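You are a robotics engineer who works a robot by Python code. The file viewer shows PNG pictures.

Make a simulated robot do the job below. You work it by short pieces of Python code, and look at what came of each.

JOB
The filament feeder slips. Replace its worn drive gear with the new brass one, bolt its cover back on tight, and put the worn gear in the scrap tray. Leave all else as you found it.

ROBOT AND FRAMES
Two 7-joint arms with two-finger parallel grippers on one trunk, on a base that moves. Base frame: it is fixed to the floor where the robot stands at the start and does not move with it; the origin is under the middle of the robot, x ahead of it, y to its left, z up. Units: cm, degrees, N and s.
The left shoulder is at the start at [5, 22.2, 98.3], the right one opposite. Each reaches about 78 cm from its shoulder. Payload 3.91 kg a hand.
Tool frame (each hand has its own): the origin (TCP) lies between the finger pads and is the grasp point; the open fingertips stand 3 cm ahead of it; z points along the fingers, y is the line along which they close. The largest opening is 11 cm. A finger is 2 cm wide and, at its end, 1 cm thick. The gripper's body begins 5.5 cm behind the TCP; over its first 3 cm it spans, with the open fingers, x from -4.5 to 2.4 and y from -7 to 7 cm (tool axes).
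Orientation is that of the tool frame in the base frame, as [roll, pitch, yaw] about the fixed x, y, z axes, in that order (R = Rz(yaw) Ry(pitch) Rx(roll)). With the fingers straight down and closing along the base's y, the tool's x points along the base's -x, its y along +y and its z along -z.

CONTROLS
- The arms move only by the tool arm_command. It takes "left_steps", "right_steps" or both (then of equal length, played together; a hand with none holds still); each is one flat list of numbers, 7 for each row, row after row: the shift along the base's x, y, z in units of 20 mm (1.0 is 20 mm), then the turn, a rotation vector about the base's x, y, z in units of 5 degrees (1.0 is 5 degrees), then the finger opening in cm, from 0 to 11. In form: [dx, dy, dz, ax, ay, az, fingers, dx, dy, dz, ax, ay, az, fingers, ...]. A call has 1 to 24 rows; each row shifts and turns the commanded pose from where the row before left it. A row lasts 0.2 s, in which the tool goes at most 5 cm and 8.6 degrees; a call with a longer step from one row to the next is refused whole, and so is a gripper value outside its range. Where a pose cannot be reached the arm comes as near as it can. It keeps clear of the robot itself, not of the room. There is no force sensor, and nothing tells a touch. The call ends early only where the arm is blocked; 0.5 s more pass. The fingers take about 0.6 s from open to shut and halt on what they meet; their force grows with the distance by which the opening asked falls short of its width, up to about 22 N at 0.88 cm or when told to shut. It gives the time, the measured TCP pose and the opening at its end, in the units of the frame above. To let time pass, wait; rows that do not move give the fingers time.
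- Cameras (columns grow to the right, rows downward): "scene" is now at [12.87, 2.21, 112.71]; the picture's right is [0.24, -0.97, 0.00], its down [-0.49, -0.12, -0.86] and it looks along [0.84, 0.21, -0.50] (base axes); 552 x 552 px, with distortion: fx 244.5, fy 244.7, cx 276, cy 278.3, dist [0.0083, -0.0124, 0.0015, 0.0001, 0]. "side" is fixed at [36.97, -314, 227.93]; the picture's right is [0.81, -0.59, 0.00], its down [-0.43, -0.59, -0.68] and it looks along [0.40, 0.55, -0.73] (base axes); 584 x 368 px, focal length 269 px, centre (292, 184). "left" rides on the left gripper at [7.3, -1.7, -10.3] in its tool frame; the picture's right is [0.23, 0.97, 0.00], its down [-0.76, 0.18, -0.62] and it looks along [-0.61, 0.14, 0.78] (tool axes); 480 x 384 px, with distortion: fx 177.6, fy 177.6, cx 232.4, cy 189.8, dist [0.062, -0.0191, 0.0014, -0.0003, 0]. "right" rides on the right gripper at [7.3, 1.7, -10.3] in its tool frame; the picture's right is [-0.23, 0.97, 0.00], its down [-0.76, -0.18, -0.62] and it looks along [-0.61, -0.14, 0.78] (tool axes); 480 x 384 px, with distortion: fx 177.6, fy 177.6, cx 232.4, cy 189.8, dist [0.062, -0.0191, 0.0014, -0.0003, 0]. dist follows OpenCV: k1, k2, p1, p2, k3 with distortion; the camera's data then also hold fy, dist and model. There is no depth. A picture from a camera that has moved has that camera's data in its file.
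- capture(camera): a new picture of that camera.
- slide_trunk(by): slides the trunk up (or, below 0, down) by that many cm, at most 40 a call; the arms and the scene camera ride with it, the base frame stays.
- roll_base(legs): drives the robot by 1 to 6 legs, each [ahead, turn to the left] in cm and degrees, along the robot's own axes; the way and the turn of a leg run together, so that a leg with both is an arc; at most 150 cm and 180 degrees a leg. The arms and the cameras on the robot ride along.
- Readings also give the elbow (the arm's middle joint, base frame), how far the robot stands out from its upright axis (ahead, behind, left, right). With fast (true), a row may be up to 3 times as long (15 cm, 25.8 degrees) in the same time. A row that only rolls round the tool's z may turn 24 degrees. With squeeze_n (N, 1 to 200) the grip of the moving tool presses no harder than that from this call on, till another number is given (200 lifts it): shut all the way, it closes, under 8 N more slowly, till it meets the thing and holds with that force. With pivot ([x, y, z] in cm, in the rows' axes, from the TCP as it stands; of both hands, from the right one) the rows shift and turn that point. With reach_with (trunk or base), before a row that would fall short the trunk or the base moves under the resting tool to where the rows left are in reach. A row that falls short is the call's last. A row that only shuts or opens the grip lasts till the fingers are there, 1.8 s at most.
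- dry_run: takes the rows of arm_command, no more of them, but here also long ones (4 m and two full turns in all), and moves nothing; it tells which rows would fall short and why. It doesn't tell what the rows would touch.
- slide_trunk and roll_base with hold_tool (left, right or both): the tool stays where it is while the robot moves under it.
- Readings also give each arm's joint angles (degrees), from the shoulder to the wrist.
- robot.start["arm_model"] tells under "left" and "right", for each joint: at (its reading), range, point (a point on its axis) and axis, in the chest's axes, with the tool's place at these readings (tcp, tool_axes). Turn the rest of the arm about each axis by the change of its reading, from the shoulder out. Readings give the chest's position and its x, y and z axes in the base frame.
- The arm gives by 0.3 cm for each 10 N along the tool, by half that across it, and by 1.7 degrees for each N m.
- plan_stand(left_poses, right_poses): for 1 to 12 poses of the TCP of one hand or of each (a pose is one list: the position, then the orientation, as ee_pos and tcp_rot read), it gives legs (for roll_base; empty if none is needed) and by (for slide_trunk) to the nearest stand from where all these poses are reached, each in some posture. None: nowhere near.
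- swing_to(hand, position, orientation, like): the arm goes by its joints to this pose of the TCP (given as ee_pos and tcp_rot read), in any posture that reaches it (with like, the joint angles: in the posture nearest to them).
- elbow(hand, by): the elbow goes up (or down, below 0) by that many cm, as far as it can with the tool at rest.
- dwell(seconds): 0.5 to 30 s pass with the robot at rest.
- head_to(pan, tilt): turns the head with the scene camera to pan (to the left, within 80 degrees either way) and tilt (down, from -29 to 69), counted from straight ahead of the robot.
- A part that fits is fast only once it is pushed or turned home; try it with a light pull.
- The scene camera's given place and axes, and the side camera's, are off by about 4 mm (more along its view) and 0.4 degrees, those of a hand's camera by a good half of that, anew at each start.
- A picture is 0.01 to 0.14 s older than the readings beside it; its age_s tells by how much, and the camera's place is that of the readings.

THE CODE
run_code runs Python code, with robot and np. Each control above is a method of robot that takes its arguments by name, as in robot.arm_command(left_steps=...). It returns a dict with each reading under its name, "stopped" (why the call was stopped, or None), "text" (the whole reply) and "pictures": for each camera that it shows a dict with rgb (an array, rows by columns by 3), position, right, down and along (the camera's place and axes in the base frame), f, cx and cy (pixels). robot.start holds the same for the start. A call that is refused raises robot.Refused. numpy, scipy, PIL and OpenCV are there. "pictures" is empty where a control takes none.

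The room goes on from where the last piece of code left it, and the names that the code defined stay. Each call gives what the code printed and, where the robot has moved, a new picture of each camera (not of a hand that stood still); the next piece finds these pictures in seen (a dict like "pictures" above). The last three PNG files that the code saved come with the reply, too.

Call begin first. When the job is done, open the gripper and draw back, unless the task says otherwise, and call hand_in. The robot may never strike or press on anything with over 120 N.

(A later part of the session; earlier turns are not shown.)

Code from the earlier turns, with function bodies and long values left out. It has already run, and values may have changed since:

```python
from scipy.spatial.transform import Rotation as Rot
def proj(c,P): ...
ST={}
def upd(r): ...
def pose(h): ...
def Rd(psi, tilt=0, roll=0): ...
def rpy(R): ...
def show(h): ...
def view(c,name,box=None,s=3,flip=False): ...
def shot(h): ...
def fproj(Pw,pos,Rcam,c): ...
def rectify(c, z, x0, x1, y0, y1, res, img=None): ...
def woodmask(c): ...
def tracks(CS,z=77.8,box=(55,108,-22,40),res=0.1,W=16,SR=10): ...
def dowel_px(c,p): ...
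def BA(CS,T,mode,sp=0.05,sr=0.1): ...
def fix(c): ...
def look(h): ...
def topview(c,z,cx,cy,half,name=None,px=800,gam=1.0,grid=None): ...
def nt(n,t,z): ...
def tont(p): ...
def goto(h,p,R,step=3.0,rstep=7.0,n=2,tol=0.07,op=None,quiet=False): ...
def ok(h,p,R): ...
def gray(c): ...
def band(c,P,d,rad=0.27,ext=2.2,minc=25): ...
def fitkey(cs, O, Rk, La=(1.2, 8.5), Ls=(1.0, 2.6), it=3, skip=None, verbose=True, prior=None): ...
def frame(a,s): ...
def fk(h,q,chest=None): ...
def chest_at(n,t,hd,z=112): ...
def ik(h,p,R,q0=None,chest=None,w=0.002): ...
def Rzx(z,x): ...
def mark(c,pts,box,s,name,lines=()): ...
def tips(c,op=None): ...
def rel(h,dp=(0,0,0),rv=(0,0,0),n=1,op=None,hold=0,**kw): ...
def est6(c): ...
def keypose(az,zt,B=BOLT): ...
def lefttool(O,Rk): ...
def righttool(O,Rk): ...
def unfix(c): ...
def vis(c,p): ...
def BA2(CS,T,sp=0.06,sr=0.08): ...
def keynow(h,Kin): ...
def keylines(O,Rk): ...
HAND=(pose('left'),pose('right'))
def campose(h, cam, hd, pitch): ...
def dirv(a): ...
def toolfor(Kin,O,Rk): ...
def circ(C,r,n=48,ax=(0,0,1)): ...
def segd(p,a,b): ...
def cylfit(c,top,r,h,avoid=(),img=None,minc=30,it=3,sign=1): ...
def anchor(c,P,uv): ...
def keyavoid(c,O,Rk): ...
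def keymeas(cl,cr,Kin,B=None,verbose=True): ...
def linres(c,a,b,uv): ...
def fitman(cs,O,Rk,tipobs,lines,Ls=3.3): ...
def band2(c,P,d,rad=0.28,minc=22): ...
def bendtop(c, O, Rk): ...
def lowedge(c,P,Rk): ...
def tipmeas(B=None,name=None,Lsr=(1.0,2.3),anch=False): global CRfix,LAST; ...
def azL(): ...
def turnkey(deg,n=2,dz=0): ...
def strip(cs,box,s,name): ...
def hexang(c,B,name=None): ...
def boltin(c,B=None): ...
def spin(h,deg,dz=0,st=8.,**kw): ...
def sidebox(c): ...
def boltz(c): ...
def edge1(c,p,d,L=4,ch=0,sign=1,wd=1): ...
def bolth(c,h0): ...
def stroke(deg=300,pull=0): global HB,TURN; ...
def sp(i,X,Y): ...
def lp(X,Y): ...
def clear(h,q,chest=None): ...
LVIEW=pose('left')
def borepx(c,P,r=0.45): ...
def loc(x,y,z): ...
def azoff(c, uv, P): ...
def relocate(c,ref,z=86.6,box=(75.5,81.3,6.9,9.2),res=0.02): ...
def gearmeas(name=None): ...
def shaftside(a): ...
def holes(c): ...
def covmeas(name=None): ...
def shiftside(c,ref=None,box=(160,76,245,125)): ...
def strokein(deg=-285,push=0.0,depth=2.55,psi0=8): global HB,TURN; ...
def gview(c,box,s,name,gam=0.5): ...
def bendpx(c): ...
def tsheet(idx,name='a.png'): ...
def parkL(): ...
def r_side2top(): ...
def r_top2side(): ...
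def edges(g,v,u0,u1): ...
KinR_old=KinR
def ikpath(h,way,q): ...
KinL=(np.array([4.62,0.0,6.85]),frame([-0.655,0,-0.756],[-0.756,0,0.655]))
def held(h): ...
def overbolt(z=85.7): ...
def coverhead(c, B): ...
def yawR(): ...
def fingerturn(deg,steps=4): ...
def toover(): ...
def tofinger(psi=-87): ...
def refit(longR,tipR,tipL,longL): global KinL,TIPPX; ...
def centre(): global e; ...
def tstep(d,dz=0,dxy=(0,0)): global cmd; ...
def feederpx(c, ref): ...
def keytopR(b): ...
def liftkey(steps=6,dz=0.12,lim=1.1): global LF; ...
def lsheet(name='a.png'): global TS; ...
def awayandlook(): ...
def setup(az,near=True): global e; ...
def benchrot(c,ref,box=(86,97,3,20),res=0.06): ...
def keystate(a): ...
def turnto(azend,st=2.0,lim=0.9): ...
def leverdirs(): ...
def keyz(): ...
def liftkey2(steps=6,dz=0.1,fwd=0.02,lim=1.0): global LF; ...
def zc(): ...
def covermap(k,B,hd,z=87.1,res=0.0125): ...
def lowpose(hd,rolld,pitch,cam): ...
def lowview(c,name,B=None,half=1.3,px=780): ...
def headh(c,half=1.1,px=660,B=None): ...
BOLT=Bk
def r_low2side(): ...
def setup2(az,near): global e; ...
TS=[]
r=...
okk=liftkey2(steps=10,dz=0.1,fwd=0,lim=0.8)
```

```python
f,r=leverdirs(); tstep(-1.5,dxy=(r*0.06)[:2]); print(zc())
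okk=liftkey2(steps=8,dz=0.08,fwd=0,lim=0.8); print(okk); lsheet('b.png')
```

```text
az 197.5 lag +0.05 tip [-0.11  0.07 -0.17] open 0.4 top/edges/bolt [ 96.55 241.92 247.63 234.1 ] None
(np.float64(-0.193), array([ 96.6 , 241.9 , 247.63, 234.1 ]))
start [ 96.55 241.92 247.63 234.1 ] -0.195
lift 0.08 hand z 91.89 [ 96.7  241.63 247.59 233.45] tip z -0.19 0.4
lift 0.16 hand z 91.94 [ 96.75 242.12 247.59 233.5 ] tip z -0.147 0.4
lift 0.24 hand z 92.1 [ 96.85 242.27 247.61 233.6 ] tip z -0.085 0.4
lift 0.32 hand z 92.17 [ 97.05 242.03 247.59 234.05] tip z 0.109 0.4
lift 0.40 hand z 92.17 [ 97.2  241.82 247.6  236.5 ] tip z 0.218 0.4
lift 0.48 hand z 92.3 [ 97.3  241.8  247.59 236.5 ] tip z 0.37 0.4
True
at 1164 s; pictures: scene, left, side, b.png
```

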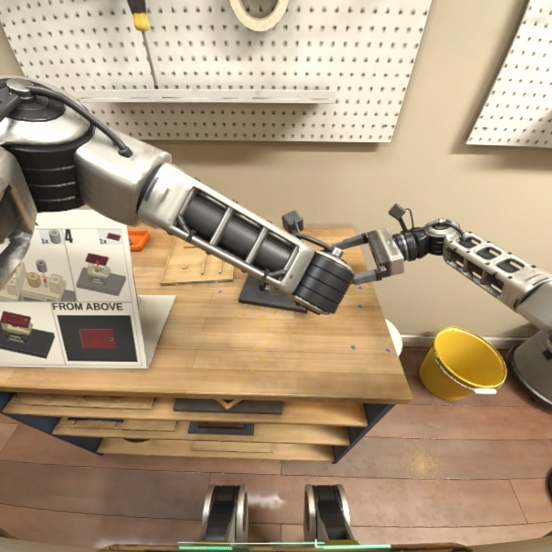

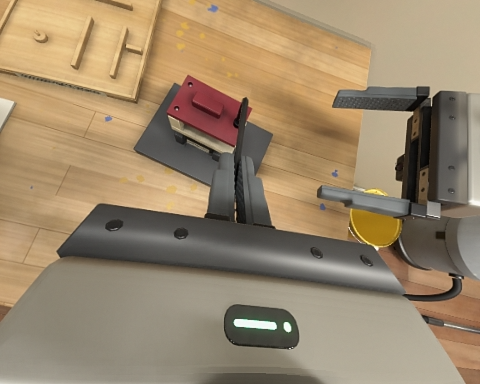

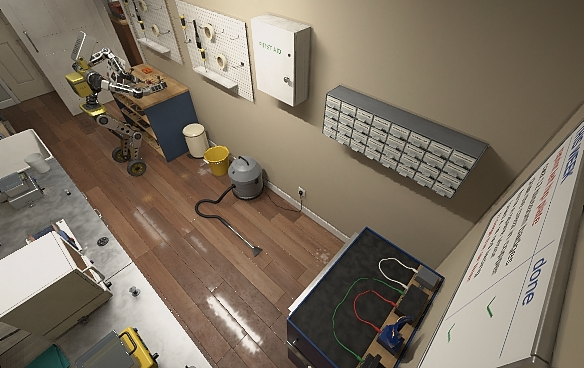

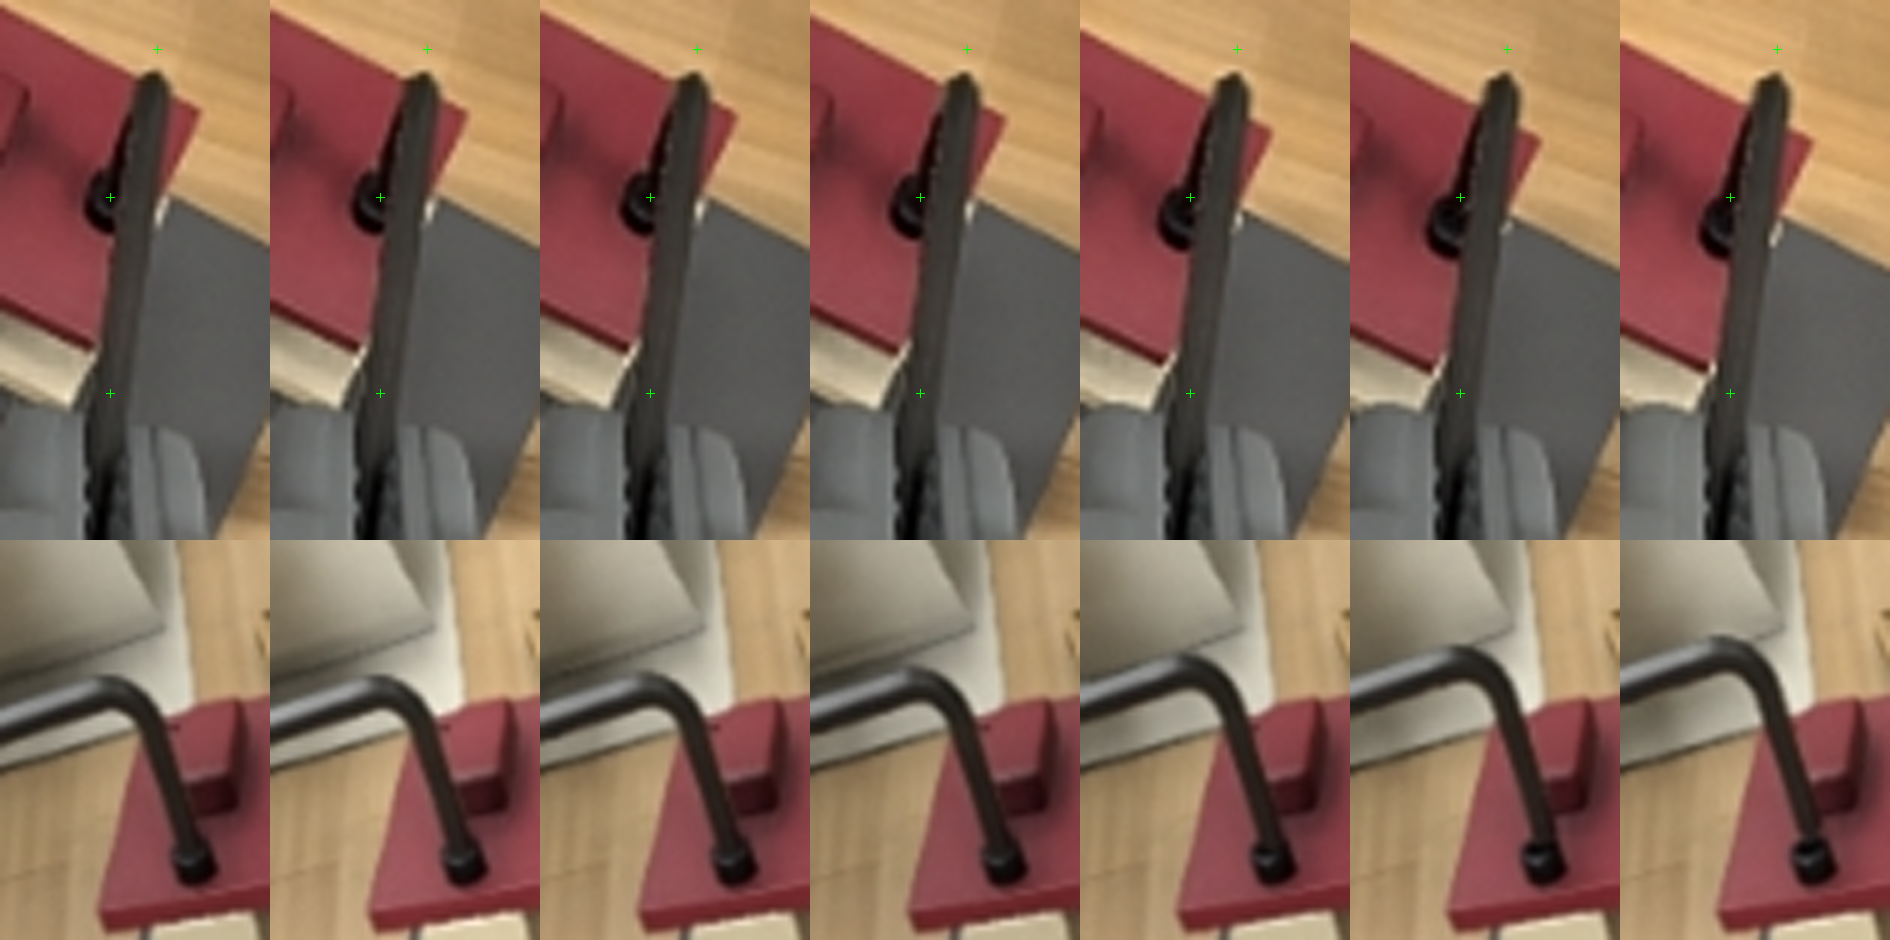

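```python
CT8=awayandlook()
```

```text
[ 97.25 241.53 247.59 236.5 ]
left t 1167.9 pos [61.54 15.05 99.18] rpy [-179.2, -49.2, -5.7] open 0.4 J [123.0, 50.0, -127.0, 143.7, 39.2, -59.2, -86.2] elb [37.21, 41.17, 122.13] stopped None
   nt [63.305  2.479 99.18 ] elbow nt [ 44.671  32.925 122.13 ] err [0.076 0.133 0.035]
right t 1176.3 pos [71.32  2.08 85.73] rpy [-179.9, 0.1, 15.2] open 10.98 J [84.5, 13.8, -96.4, 80.3, -93.8, 81.4, 64.9] elb [64.76, -25.84, 109.05] stopped None
   nt [ 70.303 -12.181  85.73 ] elbow nt [ 58.308 -38.232 109.05 ] err [-0.14  0.07  0.03]
socket 18.6 amp 3.0 cover 1.5 rel 17.1 [78.228  2.27 ]
at 1177 s; pictures: scene, right, left, side, a.png
```

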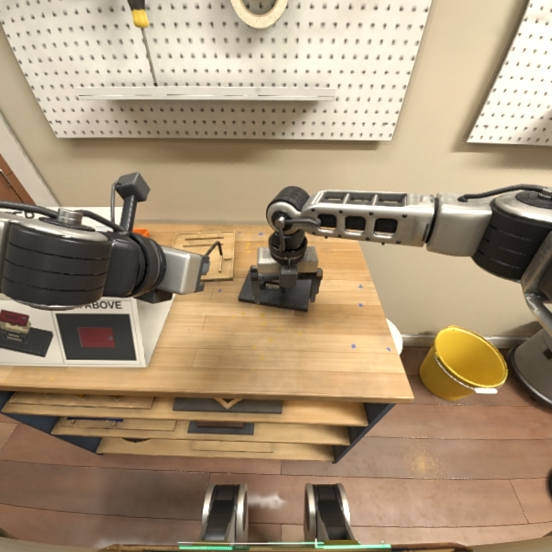

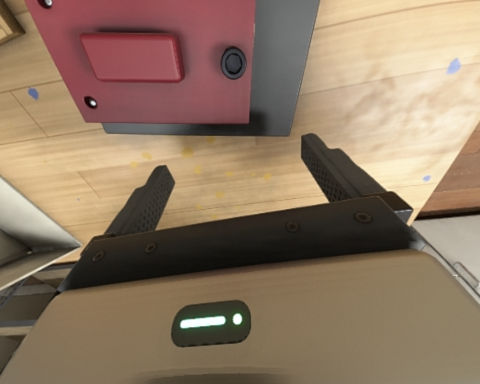

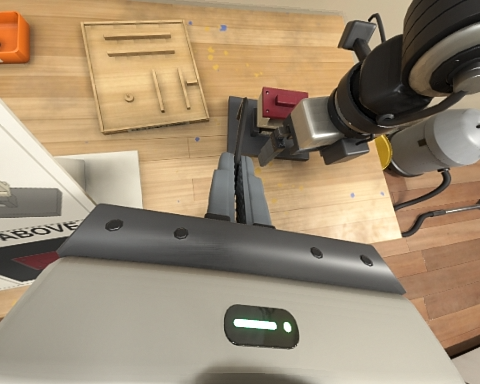

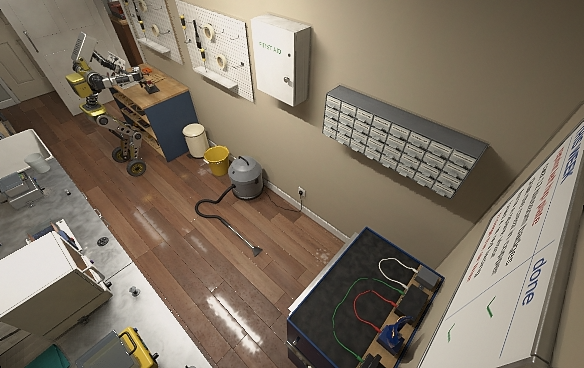

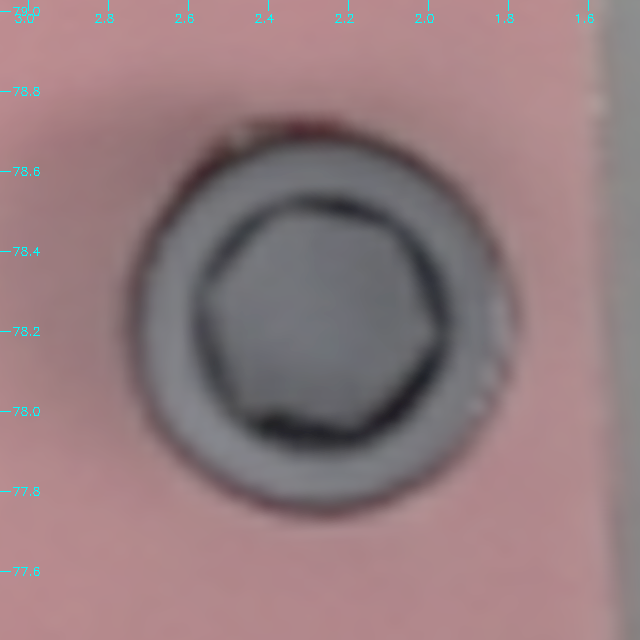

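```python
np.set_printoptions(precision=2)
BOLT=np.array([78.25,2.25,87.76])
p,R=pose('right'); goto('right',[p[0],p[1],96],R,n=0,op=11,quiet=True)
goto('right',nt(62,-25,101),Rd(-165),n=0,op=1.9); spin('right',210); show('right')
sh=nt(-1.5,-3,1)-nt(0,0,0)
plH,RlH=HAND[0][0]+sh,HAND[0][1]
KinRb=(KinR_old[0]-[0.1,0,0],KinR_old[1]); print(KinRb)
prH,RrH=toolfor(KinRb,plH+RlH@KinL[0],RlH@KinL[1]); print(tont(prH),rpy(RrH),tont(plH))
pw=prH-RrH[:,2]*6+nt(0,-7,0)-nt(0,0,0); assert ok('right',pw,RrH); goto('right',pw,RrH,n=0)
for p_,R_ in [(nt(64,-8,103),Rd(-30)),(nt(65,-10,103),Rd(-110,-10)),(plH,RlH)]:
    assert ok('left',p_,R_); goto('left',p_,R_,n=0); print(clear('left',ST['left_joint angles'])); held('left')
```

```text
right t 1179.6 pos [ 65.49 -11.97 101.01] rpy [179.9, 0.2, 15.3] open 1.85 J [100.4, 42.6, -86.4, 114.3, -78.5, 96.5, 70.4] elb [61.52, -40.14, 116.48] stopped None
   nt [ 61.79 -24.79 101.01] elbow nt [ 52.28 -51.6  116.48] err [-0.25  0.17  0.01]
right t 1185.6 pos [ 65.55 -11.75 101.07] rpy [-179.9, 0.0, -134.8] open 1.85 J [92.6, 41.3, -76.6, 113.8, -82.0, 103.1, -138.4] elb [62.2, -39.64, 113.4] stopped None
(array([3.83, 0.07, 2.04]), array([[-1.  ,  0.03,  0.04],
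       [-0.  , -0.86,  0.51],
       [ 0.05,  0.51,  0.86]]))
[ 60.13 -21.39  96.29] [ 177.16   26.45 -127.71] [ 63.16 -17.65  96.51]
right t 1186.8 pos [ 63.27 -18.38 101.35] rpy [177.1, 26.7, -127.6] open 1.85 J [83.6, 74.3, -66.1, 137.7, -86.4, 77.6, -155.7] elb [50.83, -52.57, 111.18] stopped None
   nt [ 58.34 -30.63 101.35] elbow nt [ 39.33 -61.65 111.18] err [ 0.09 -0.26 -0.3 ]
left t 1191.7 pos [ 64.17   4.95 103.07] rpy [-179.7, 0.3, 149.8] open 0.4 J [111.2, 19.3, -95.8, 96.3, 110.2, -88.9, 32.6] elb [49.43, 29.55, 121.59] stopped None
   nt [ 63.87  -7.94 103.07] elbow nt [ 54.33  19.1  121.59] err [-0.14  0.03  0.07]
[np.float64(24.8), np.float64(23.2), np.float64(24.7)]
left t 1194.6 pos [ 65.67   3.13 102.95] rpy [179.8, -10.3, 70.3] open 0.4 J [108.7, 10.5, -93.6, 90.9, 101.4, -97.1, -43.5] elb [51.72, 25.78, 120.97] stopped None
   nt [ 64.98 -10.03 102.95] elbow nt [ 55.82  14.95 120.97] err [-0.02 -0.03 -0.05]
[np.float64(23.2), np.float64(22.9), np.float64(27.2)]
left t 1199.1 pos [65.35 -4.68 96.53] rpy [-129.3, -6.1, -167.8] open 0.4 J [90.3, 28.8, -97.0, 103.8, 115.6, -37.4, 62.5] elb [48.44, 34.52, 111.78] stopped None
   nt [ 63.11 -17.61  96.53] elbow nt [ 54.35  24.17 111.78] err [-0.06  0.03  0.02]
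[np.float64(18.8), np.float64(14.3), np.float64(19.8)]
at 1199 s; pictures: scene, right, left, side
```

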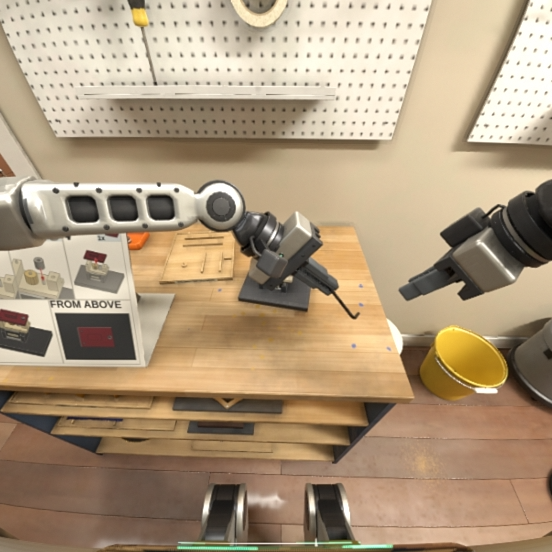

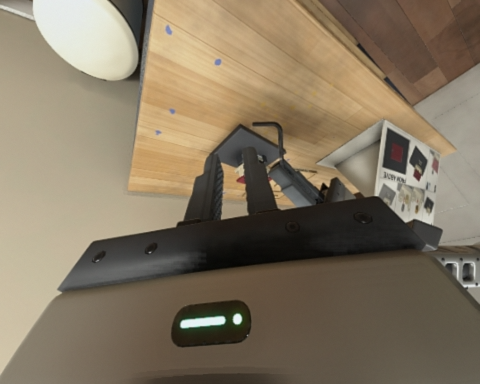

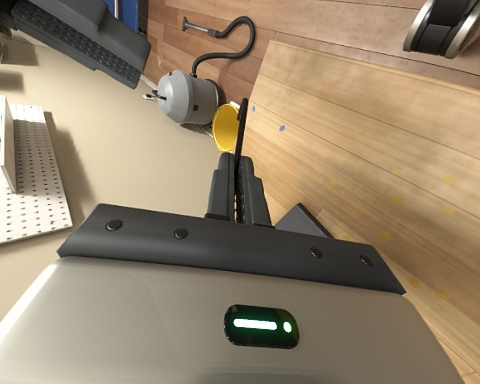

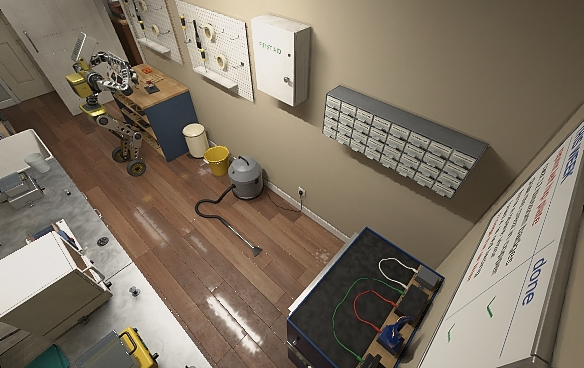

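```python
Pp=KinL[0]+7*KinL[1][:,0]; ax=np.cross(-KinL[1][:,0],KinL[1][:,1]); Q=Rot.from_rotvec(ax*np.radians(1.5)).as_matrix()
KinL=(Pp+Q@(KinL[0]-Pp),Q@KinL[1]); print(KinL)
O,Rk=keynow('left',KinL); prH,RrH=toolfor(KinRb,O,Rk)
goto('right',prH-RrH[:,2]*5.5,RrH,n=0,step=2.5); goto('right',prH-RrH[:,2]*2.5,RrH,n=1,step=1.5); upd(robot.dwell(seconds=0.5))
cl=look('left'); cr=look('right'); O,Rk=keynow('left',KinL)
O6,R6=fitkey([cr],O,Rk,La=(1.0,4.2)); p,R=pose('right'); print('model',R.T@(O-p),'fit',R.T@(O6-p),R.T@(O6+3.8*R6[:,0]-p))
mark(cr,[O,O+3.3*Rk[:,1],O+3.8*Rk[:,0]],(165,85,295,215),6,'a.png',lines=[(O,O+5*Rk[:,0]),(O,O+3.3*Rk[:,1])])
mark(cl,[O,O+3.3*Rk[:,1],O+3.8*Rk[:,0]],(160,70,290,200),6,'b.png',lines=[(p+3*R[:,2]+R[:,0],p+3*R[:,2]-R[:,0])])
```

```text
(array([4.55, 0.04, 6.83]), array([[-0.63, -0.77,  0.01],
       [ 0.  ,  0.01,  1.  ],
       [-0.77,  0.63, -0.  ]]))
right t 1200.2 pos [ 61.67 -11.07 101.39] rpy [178.2, 27.2, -126.3] open 1.85 J [85.1, 56.2, -68.6, 138.2, -95.4, 82.0, -139.0] elb [57.83, -46.34, 111.06] stopped None
   nt [ 58.22 -23.14 101.39] elbow nt [ 47.43 -56.94 111.06] err [-0.14  0.05  0.26]
right t 1201.5 pos [62.58 -9.97 98.61] rpy [178.3, 27.9, -126.4] open 1.85 J [81.5, 55.2, -72.8, 137.1, -102.7, 78.0, -139.3] elb [58.07, -45.72, 109.89] stopped None
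   nt [ 59.34 -22.25  98.61] elbow nt [ 47.79 -56.38 109.89] err [ 0.03 -0.02  0.14]
n [(7, 7)] rms 0.65 width 0.491 O [ 61.54 -10.78  92.75] a [0.56 0.72 0.41] s [ 0.8  -0.33 -0.5 ]
model [3.8  0.14 4.59] fit [3.87 0.21 4.59] [0.08 0.12 4.81]
at 1202 s; pictures: scene, right, side, a.png, b.png
```

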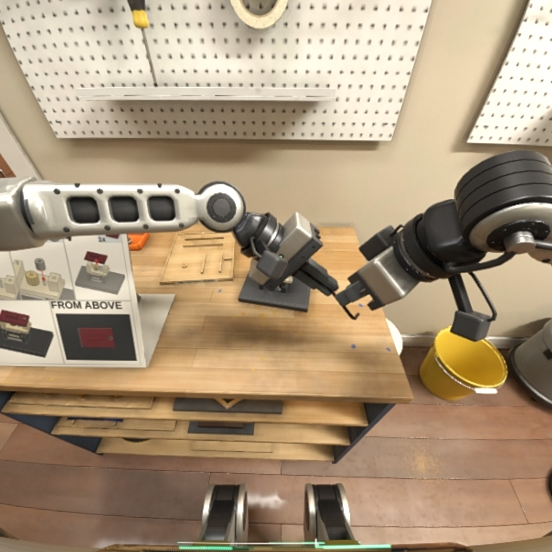

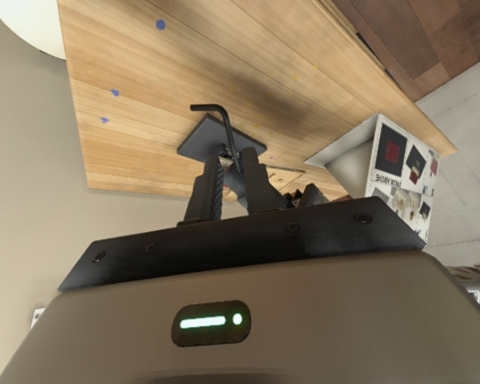

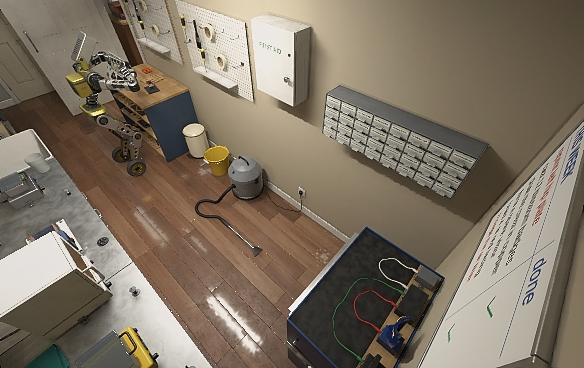

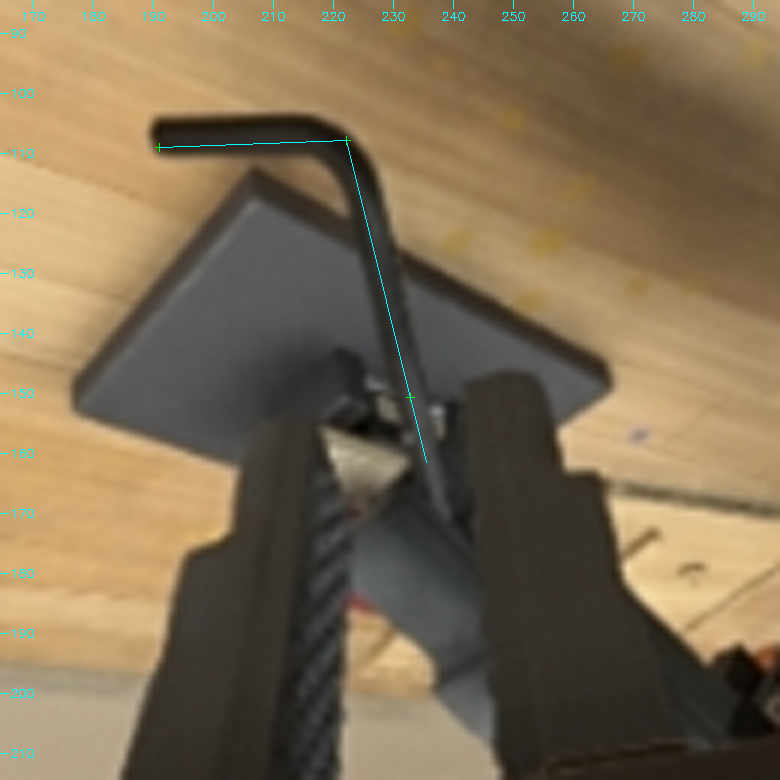

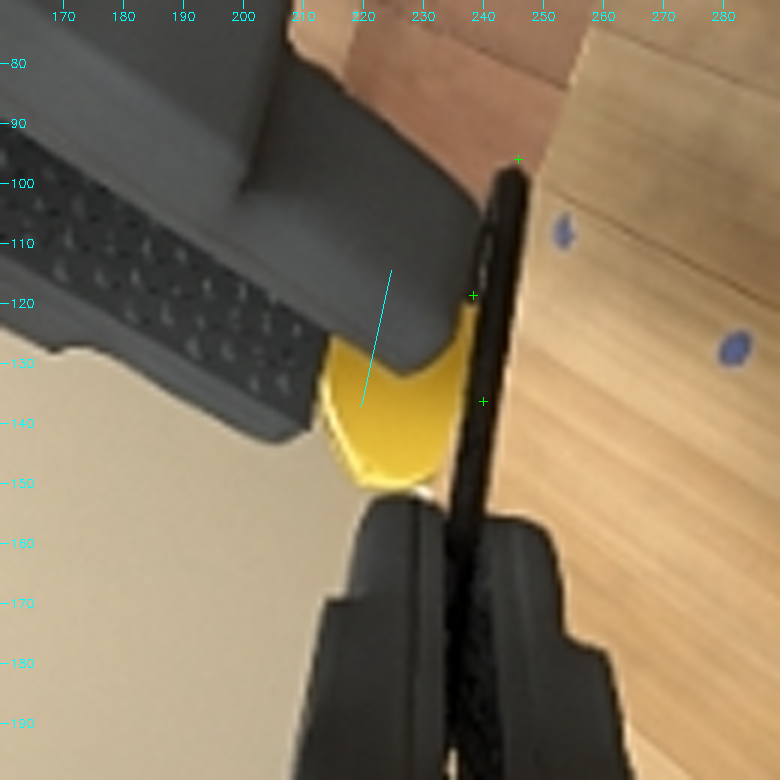

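```python
p,R=pose('right'); rel('right',R[:,2]*2.6+R[:,1]*0.08+R[:,0]*0.05,n=4,hold=3); show('right'); held('left')
cl=look('left'); cr=look('right'); O,Rk=keynow('left',KinL); p,R=pose('right'); print(R.T@(O-p),R.T@(O+3.8*Rk[:,0]-p))
rel('right',op=0,hold=3); show('right'); show('left')
cl2=look('left'); cr2=look('right')
strip([cr,cr2],(165,90,295,220),5,'a.png'); strip([cl,cl2],(180,80,290,200),5,'b.png')
```

```text
right t 1203.5 pos [63.26 -8.99 96.28] rpy [178.3, 27.9, -126.4] open 1.85 J [78.4, 53.1, -75.5, 135.8, -108.1, 76.2, -138.6] elb [58.73, -45.0, 108.7] stopped None
[3.76 0.19 1.97] [-0.03  0.17  2.18]
right t 1204.7 pos [63.31 -9.02 96.28] rpy [178.1, 27.8, -126.7] open 0.47 J [78.4, 53.1, -75.5, 135.7, -108.2, 76.3, -138.2] elb [58.73, -45.0, 108.7] stopped None
left t 1204.7 pos [65.33 -4.69 96.53] rpy [-129.5, -6.1, -167.8] open 0.4 J [90.2, 28.8, -97.2, 103.9, 115.3, -37.2, 62.5] elb [48.44, 34.68, 111.87] stopped None
at 1205 s; pictures: scene, right, side, a.png, b.png
```

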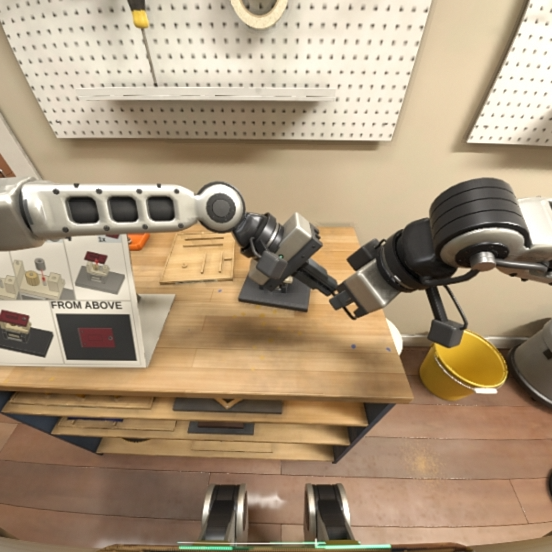

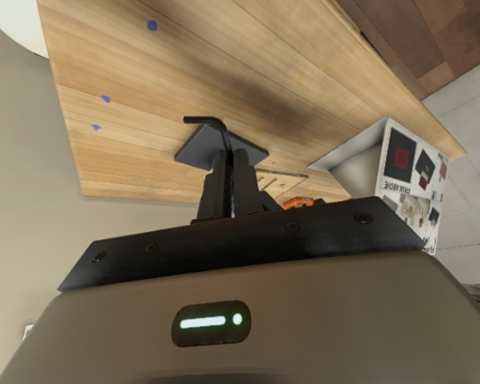

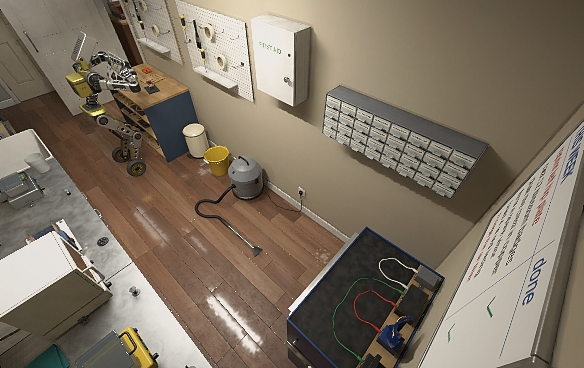

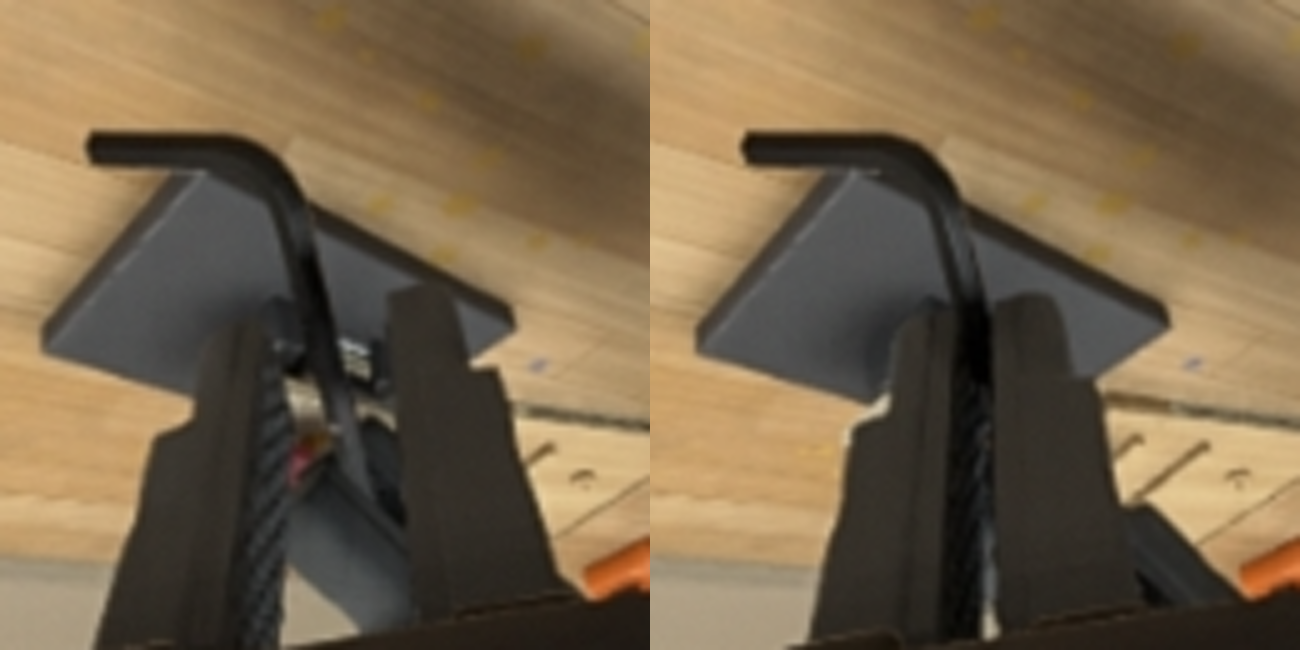

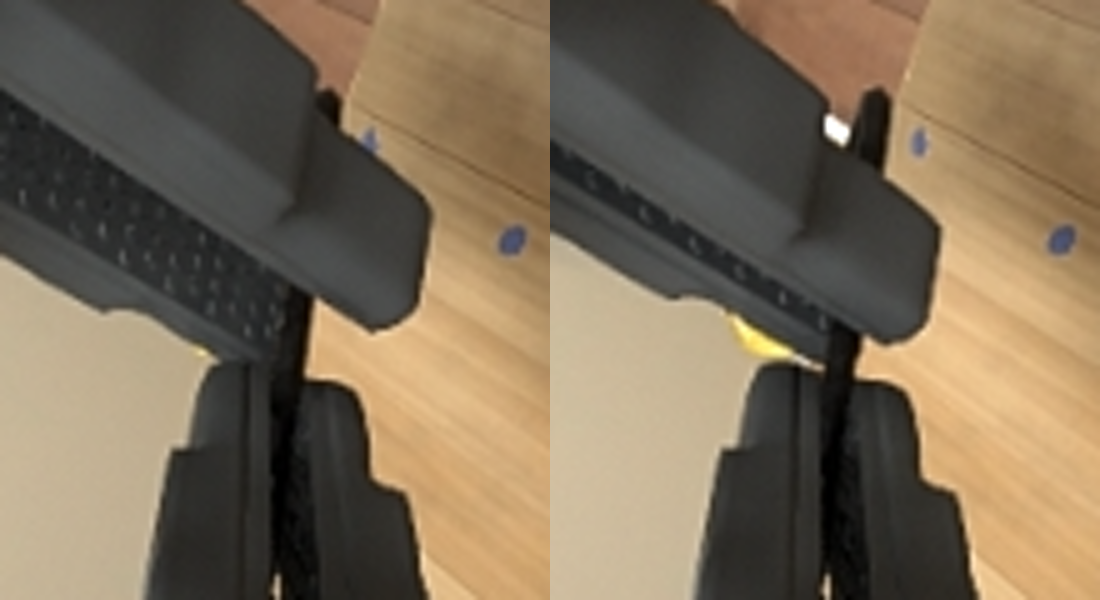

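```python
O,Rk=keynow('left',KinL); p,R=pose('right'); KinR=(R.T@(O-p)-[0,0.12,0],R.T@Rk); print(KinR)
rel('left',op=1.6,hold=2); p,R=pose('left'); rel('left',-R[:,2]*5,n=4,hold=1); show('left'); show('right'); held('right')
cl=look('left'); cr=look('right'); O,Rk=keynow('right',KinR)
O6,R6=fitkey([cr,cl],O,Rk,La=(1.0,8.8),skip=lambda ci,ax,l: ax==0 and (l>2.6 if ci==0 else 2.0<l<5.5)); p,R=pose('right'); print(R.T@(O6-p),R.T@R6)
mark(cl,[O6,O6+9.1*R6[:,0],O6+3.3*R6[:,1]],(170,60,300,200),5,'a.png'); mark(cr,[O6,O6+3.3*R6[:,1]],(165,90,295,220),5,'b.png')
```

```text
(array([3.92, 0.11, 2.03]), array([[-1.  ,  0.03,  0.04],
       [ 0.  , -0.86,  0.51],
       [ 0.05,  0.51,  0.86]]))
left t 1207.1 pos [65.   -0.69 99.72] rpy [-129.4, -6.1, -167.7] open 1.63 J [91.8, 35.9, -92.9, 106.4, 119.6, -43.6, 59.5] elb [45.91, 37.15, 112.96] stopped None
right t 1207.1 pos [63.25 -8.99 96.27] rpy [178.2, 27.8, -126.3] open 0.47 J [78.4, 53.1, -75.5, 135.8, -108.1, 76.2, -138.6] elb [58.65, -44.95, 108.91] stopped None
n [(0, 7), (6, 1)] rms 0.09 width 0.495 O [ 61.9  -10.69  92.6 ] a [0.5  0.75 0.44] s [ 0.8  -0.2  -0.56]
[3.63 0.02 2.24] [[-1.   -0.01  0.05]
 [ 0.04 -0.79  0.62]
 [ 0.03  0.62  0.78]]
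at 1207 s; pictures: scene, left, side, a.png, b.png
```

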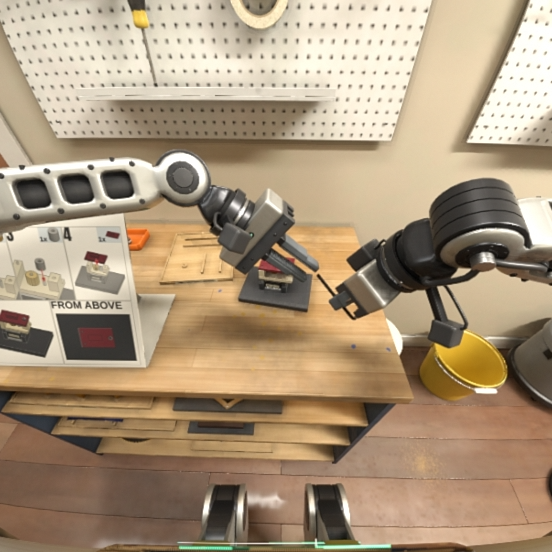

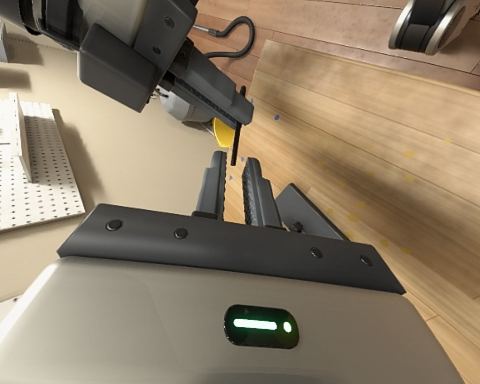

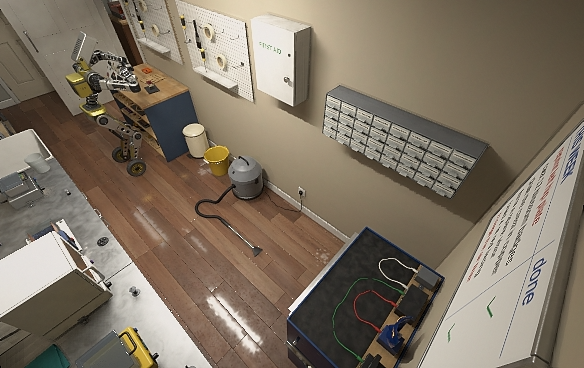

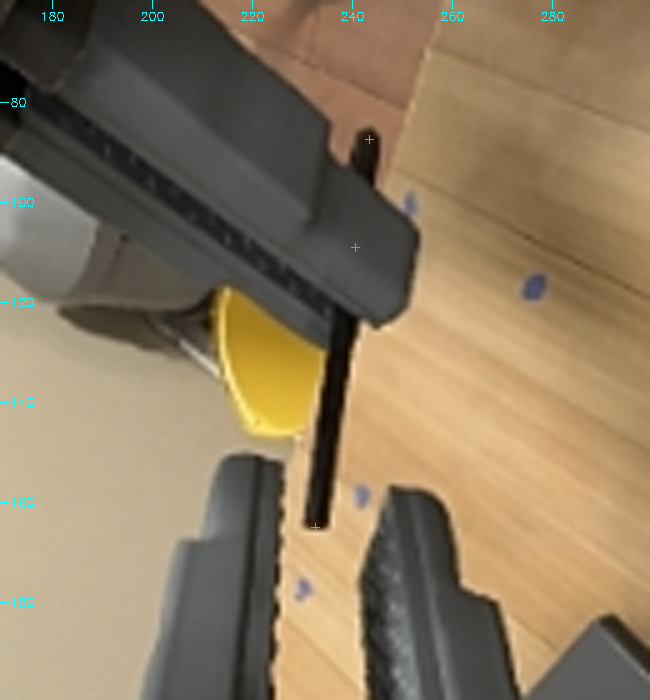

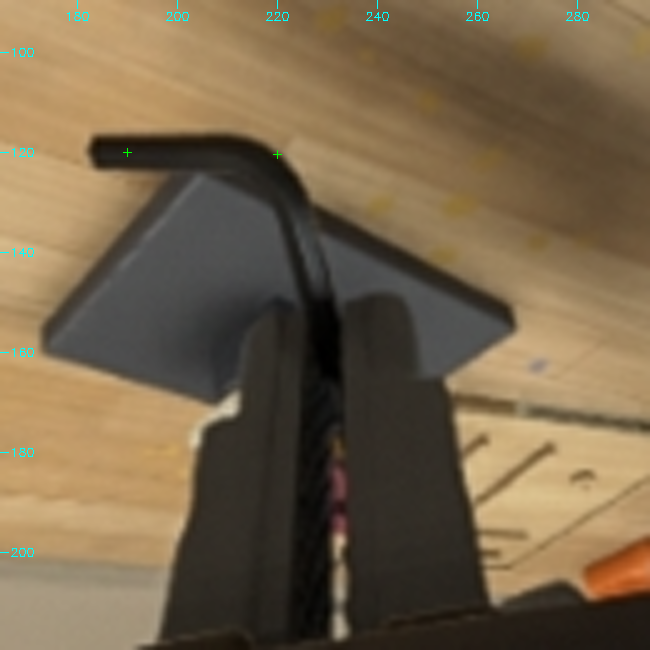

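```python
KinR=(np.array([3.92,0.02,2.03]),KinR_old[1]); O,Rk=keynow('right',KinR); print(proj(cr,O),proj(cr,O+3.3*Rk[:,1]))
p,R=pose('left'); goto('left',p+[0,0,2]-R[:,2]*1,R,n=0,quiet=True)
for p_,R_ in [(nt(65,-8,103),Rd(-110,-10)),(nt(64,-6,103),Rd(-30))]:
    assert ok('left',p_,R_); goto('left',p_,R_,n=0); print(clear('left',ST['left_joint angles'])); assert not ST['stopped']
parkL()
goto('right',nt(66,-25,99),Rd(45),n=0,rstep=6); held('right'); spin('right',-210); show('right'); held('right')
pv=LVIEW[0]+[3,0,0]; print(ok('left',pv+[0,0,8],LVIEW[1]))
```

```text
[218.73 116.85] [183.27 117.56]
left t 1212.3 pos [ 65.3    4.95 102.96] rpy [-179.8, -10.0, 70.1] open 1.63 J [106.6, 14.1, -91.6, 94.1, 99.5, -98.8, -43.5] elb [51.02, 27.64, 120.54] stopped None
   nt [ 64.98  -8.17 102.96] elbow nt [ 55.51  16.91 120.54] err [ 0.01 -0.17 -0.04]
[np.float64(23.0), np.float64(22.4), np.float64(25.6)]
left t 1215.1 pos [ 63.89   7.03 102.85] rpy [179.6, -0.1, 150.3] open 1.63 J [108.0, 22.8, -93.5, 98.8, 106.6, -91.3, 32.8] elb [48.84, 31.47, 120.77] stopped None
   nt [ 64.01  -5.85 102.85] elbow nt [ 54.13  21.1  120.77] err [-0.02  0.15 -0.15]
[np.float64(24.2), np.float64(22.3), np.float64(22.8)]
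left t 1220.3 pos [61.39 14.74 99.32] rpy [-179.0, -50.5, -5.9] open 1.63 J [121.4, 50.1, -125.0, 143.9, 38.4, -60.8, -86.1] elb [37.31, 41.48, 121.86] stopped None
   nt [63.1   2.2  99.32] elbow nt [ 44.83  33.21 121.86] err [-0.05 -0.18  0.21]
right t 1221.6 pos [ 69.55 -11.4   98.92] rpy [180.0, -0.4, -134.9] open 0.47 J [89.2, 39.2, -77.7, 105.6, -87.2, 101.9, -145.4] elb [62.14, -38.49, 112.16] stopped None
   nt [ 65.88 -25.04  98.92] elbow nt [ 53.22 -50.11 112.16] err [-0.11 -0.06 -0.08]
right t 1227.9 pos [ 69.64 -11.41  99.14] rpy [179.9, -0.1, 14.9] open 0.47 J [91.3, 39.7, -80.7, 105.9, -86.4, 99.5, 64.7] elb [62.57, -39.15, 113.29] stopped None
True
at 1228 s; pictures: scene, right, left, side
```

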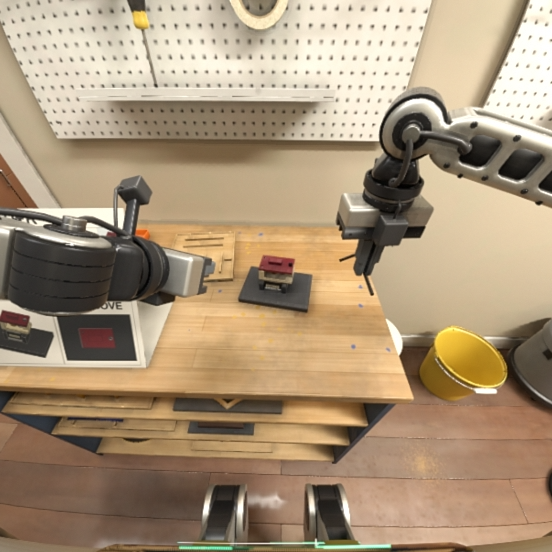

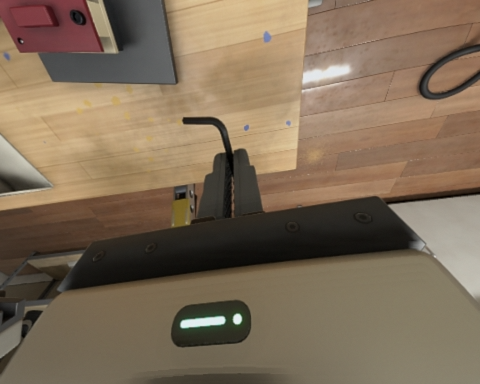

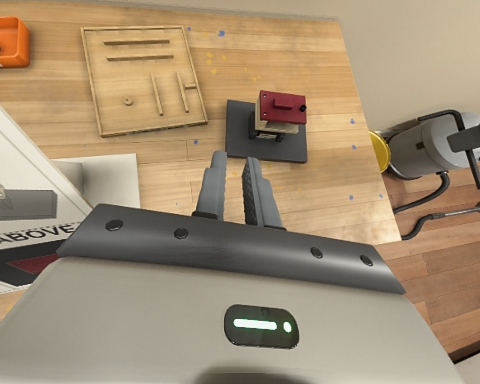

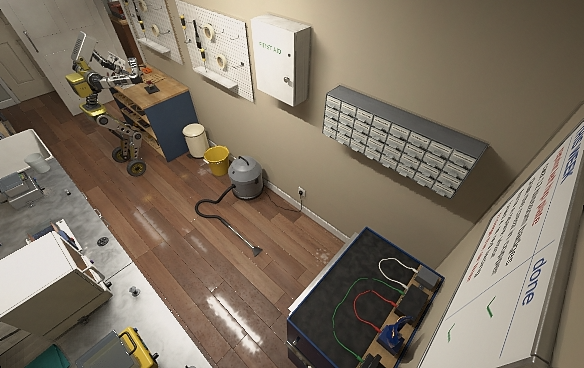

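```python
pL0,RL0=pose('left')
pv=LVIEW[0]+np.array([2,0,0]); Rv=LVIEW[1]
print(ok('left',pv+[0,0,8],Rv))
goto('left',pv+[0,0,8],Rv,n=0)
assert not ST['stopped']
print(ok('left',pv,Rv))
goto('left',pv,Rv,n=0)
c=look('left'); CF=c
u=proj(c,np.array([78.25,2.25,84.0])); print(u)
view(c,'a.png',(u[0]-70,u[1]-50,u[0]+70,u[1]+50),7)
```

```text
True
left t 1229.4 pos [65.19  3.92 92.94] rpy [-179.5, -70.3, -15.5] open 1.63 J [94.0, 28.1, -124.6, 132.8, -6.8, -73.1, -68.0] elb [48.24, 34.73, 112.78] stopped None
   nt [64.66 -9.16 92.94] elbow nt [ 54.2   24.42 112.78] err [-0.21 -0.31  0.04]
True
left t 1230.5 pos [65.33  4.53 84.87] rpy [-179.9, -70.0, -15.4] open 1.63 J [80.3, 27.5, -127.6, 122.2, -20.6, -70.2, -65.6] elb [48.1, 33.99, 106.17] stopped None
   nt [64.92 -8.59 84.87] elbow nt [ 53.91  23.72 106.17] err [-0.07  0.3  -0.03]
[229.8   90.67]
at 1230 s; pictures: scene, left, side, a.png
```

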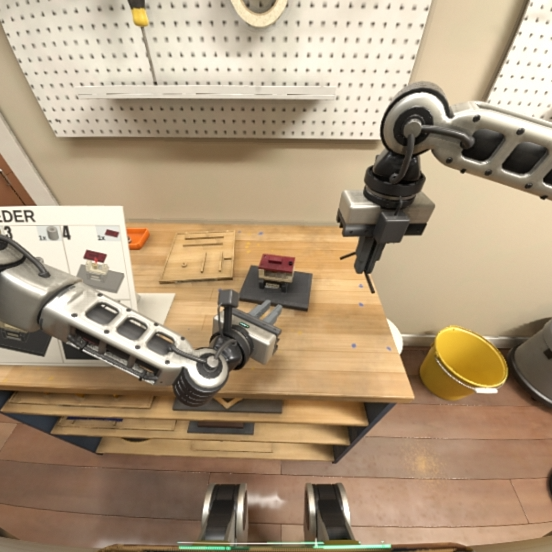

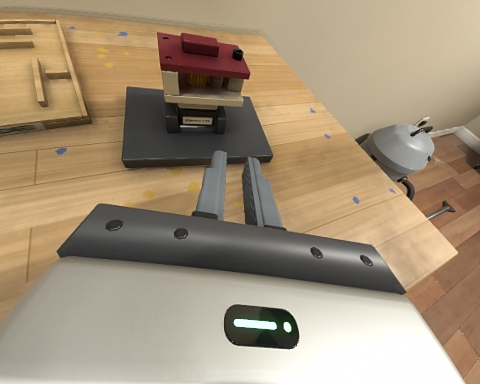

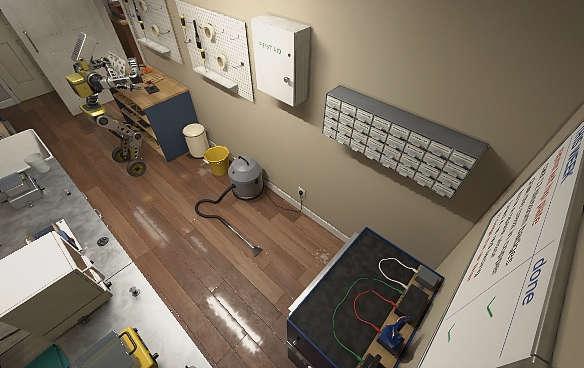

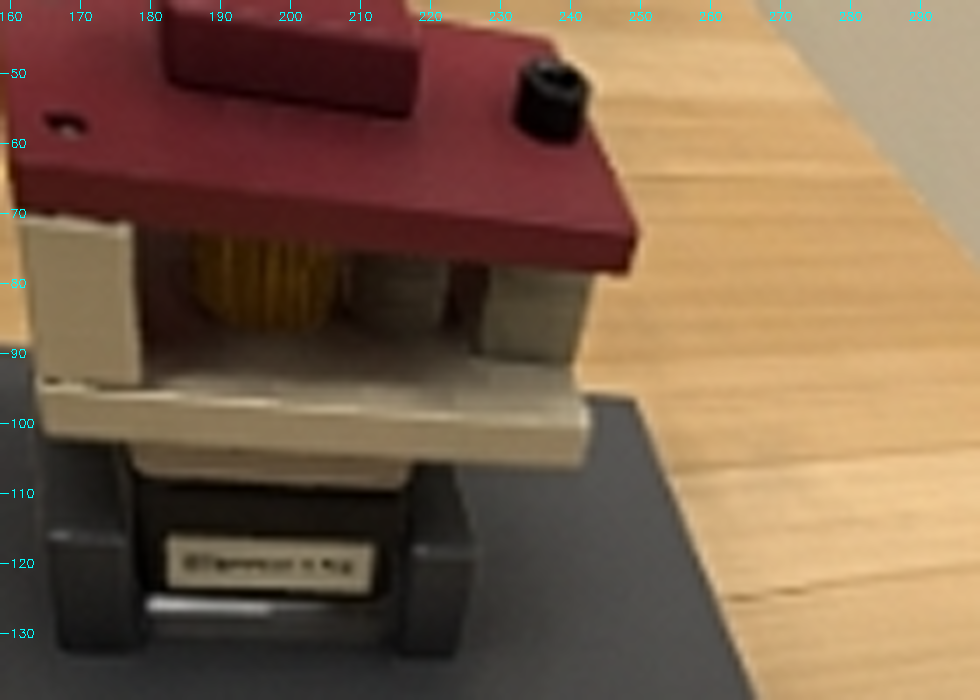

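```python
goto('left',pv+[-2,0,9],Rv,n=0); assert not ST['stopped']
print(ok('left',pL0,RL0))
goto('left',pL0,RL0,n=0); assert not ST['stopped']
pl=pL0+np.array([3,8,11])
print(ok('left',pl,RL0))
goto('left',pl,RL0,n=0); assert not ST['stopped']
pr,Rr=pose('right')
pr2=pr+np.array([-3,-3,13])
print(ok('right',pr2,Rr))
goto('right',pr2,Rr,n=0); held('right')
print(ST['stands out'])
```

```text
left t 1231.8 pos [63.5   4.09 93.63] rpy [-179.9, -69.8, -15.5] open 1.63 J [91.5, 30.9, -121.7, 136.5, -6.5, -74.8, -72.1] elb [47.4, 35.25, 111.57] stopped None
   nt [63.04 -8.65 93.63] elbow nt [ 53.48  25.09 111.57] err [ 0.1  -0.14 -0.27]
True
left t 1232.8 pos [62.1  11.74 97.73] rpy [-179.7, -56.6, -8.7] open 1.63 J [108.8, 46.3, -119.8, 143.9, 23.5, -66.0, -81.6] elb [40.6, 40.44, 118.38] stopped None
   nt [63.19 -0.88 97.73] elbow nt [ 47.85  31.53 118.38] err [ 0.71 -3.   -1.59]
True
left t 1234.5 pos [ 64.66  22.82 110.31] rpy [-179.4, -50.3, -5.7] open 1.63 J [136.2, 65.1, -118.3, 130.2, 73.9, -55.1, -125.2] elb [29.29, 43.86, 121.89] stopped None
   nt [ 67.91   9.47 110.31] elbow nt [ 37.45  37.14 121.89] err [ 0.27  0.08 -0.01]
True
right t 1236.0 pos [ 66.62 -14.28 111.91] rpy [179.9, 0.0, 15.1] open 0.47 J [115.9, 42.9, -86.3, 104.6, -65.6, 105.4, 63.6] elb [59.15, -41.02, 122.42] stopped None
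   nt [ 62.44 -27.28 111.91] elbow nt [ 49.78 -51.99 122.42] err [-0.02  0.12 -0.2 ]
[48.9, 29.3, 55.1, 47.2]
at 1236 s; pictures: scene, right, left, side
```

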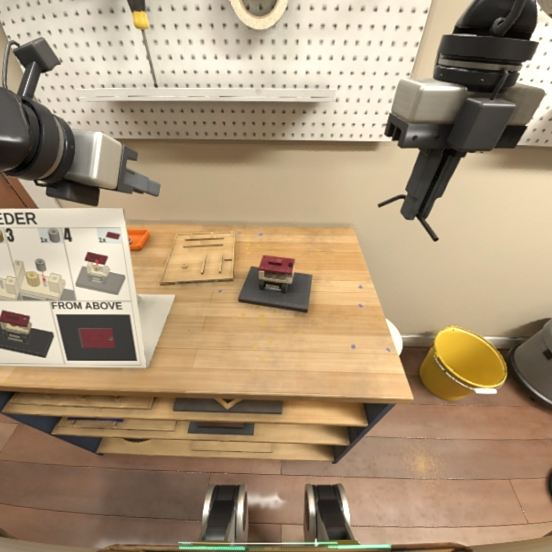

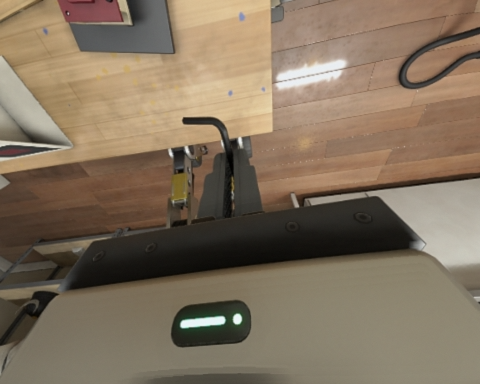

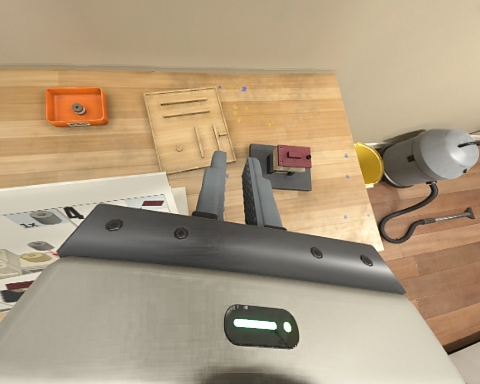

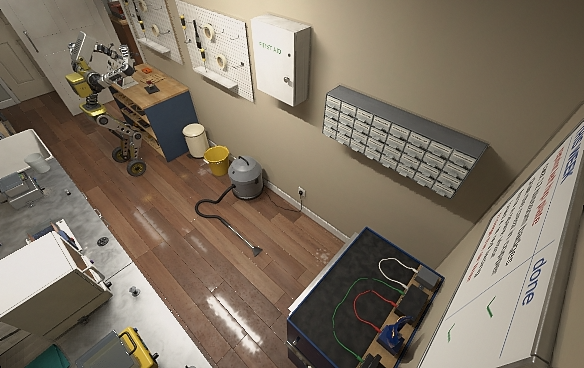

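```python
r=robot.roll_base(legs=[[-18,0]]); upd(r); print(r['stopped'],ST['robot x, y, heading'],tont([*ST['robot x, y, heading'][:2],0]))
x,y,hd=ST['robot x, y, heading']
tgt=np.array([20.95,14.24]); d=tgt-[x,y]; ang=np.degrees(np.arctan2(d[1],d[0])); print(ang,np.linalg.norm(d))
if not r['stopped']:
    r=robot.roll_base(legs=[[0,float(ang-hd)]]); upd(r); print(r['stopped'],ST['robot x, y, heading'])
for h in ('left','right'): print(h,tont(pose(h)[0]),tont(ST[h+'_elbow']))
print(ST['right_opening'])
```

```text
None [7.61, -10.91, 13.2] [  5.28 -12.21   0.  ]
62.05773859245777 28.46889706328645
None [7.69, -10.68, 61.1]
left [ 19.53  35.07 110.38] [-21.36  30.99 121.65]
right [ 43.31   6.58 111.97] [ 53.17 -19.03 122.41]
0.47
at 1240 s; pictures: scene, right, left, side
```

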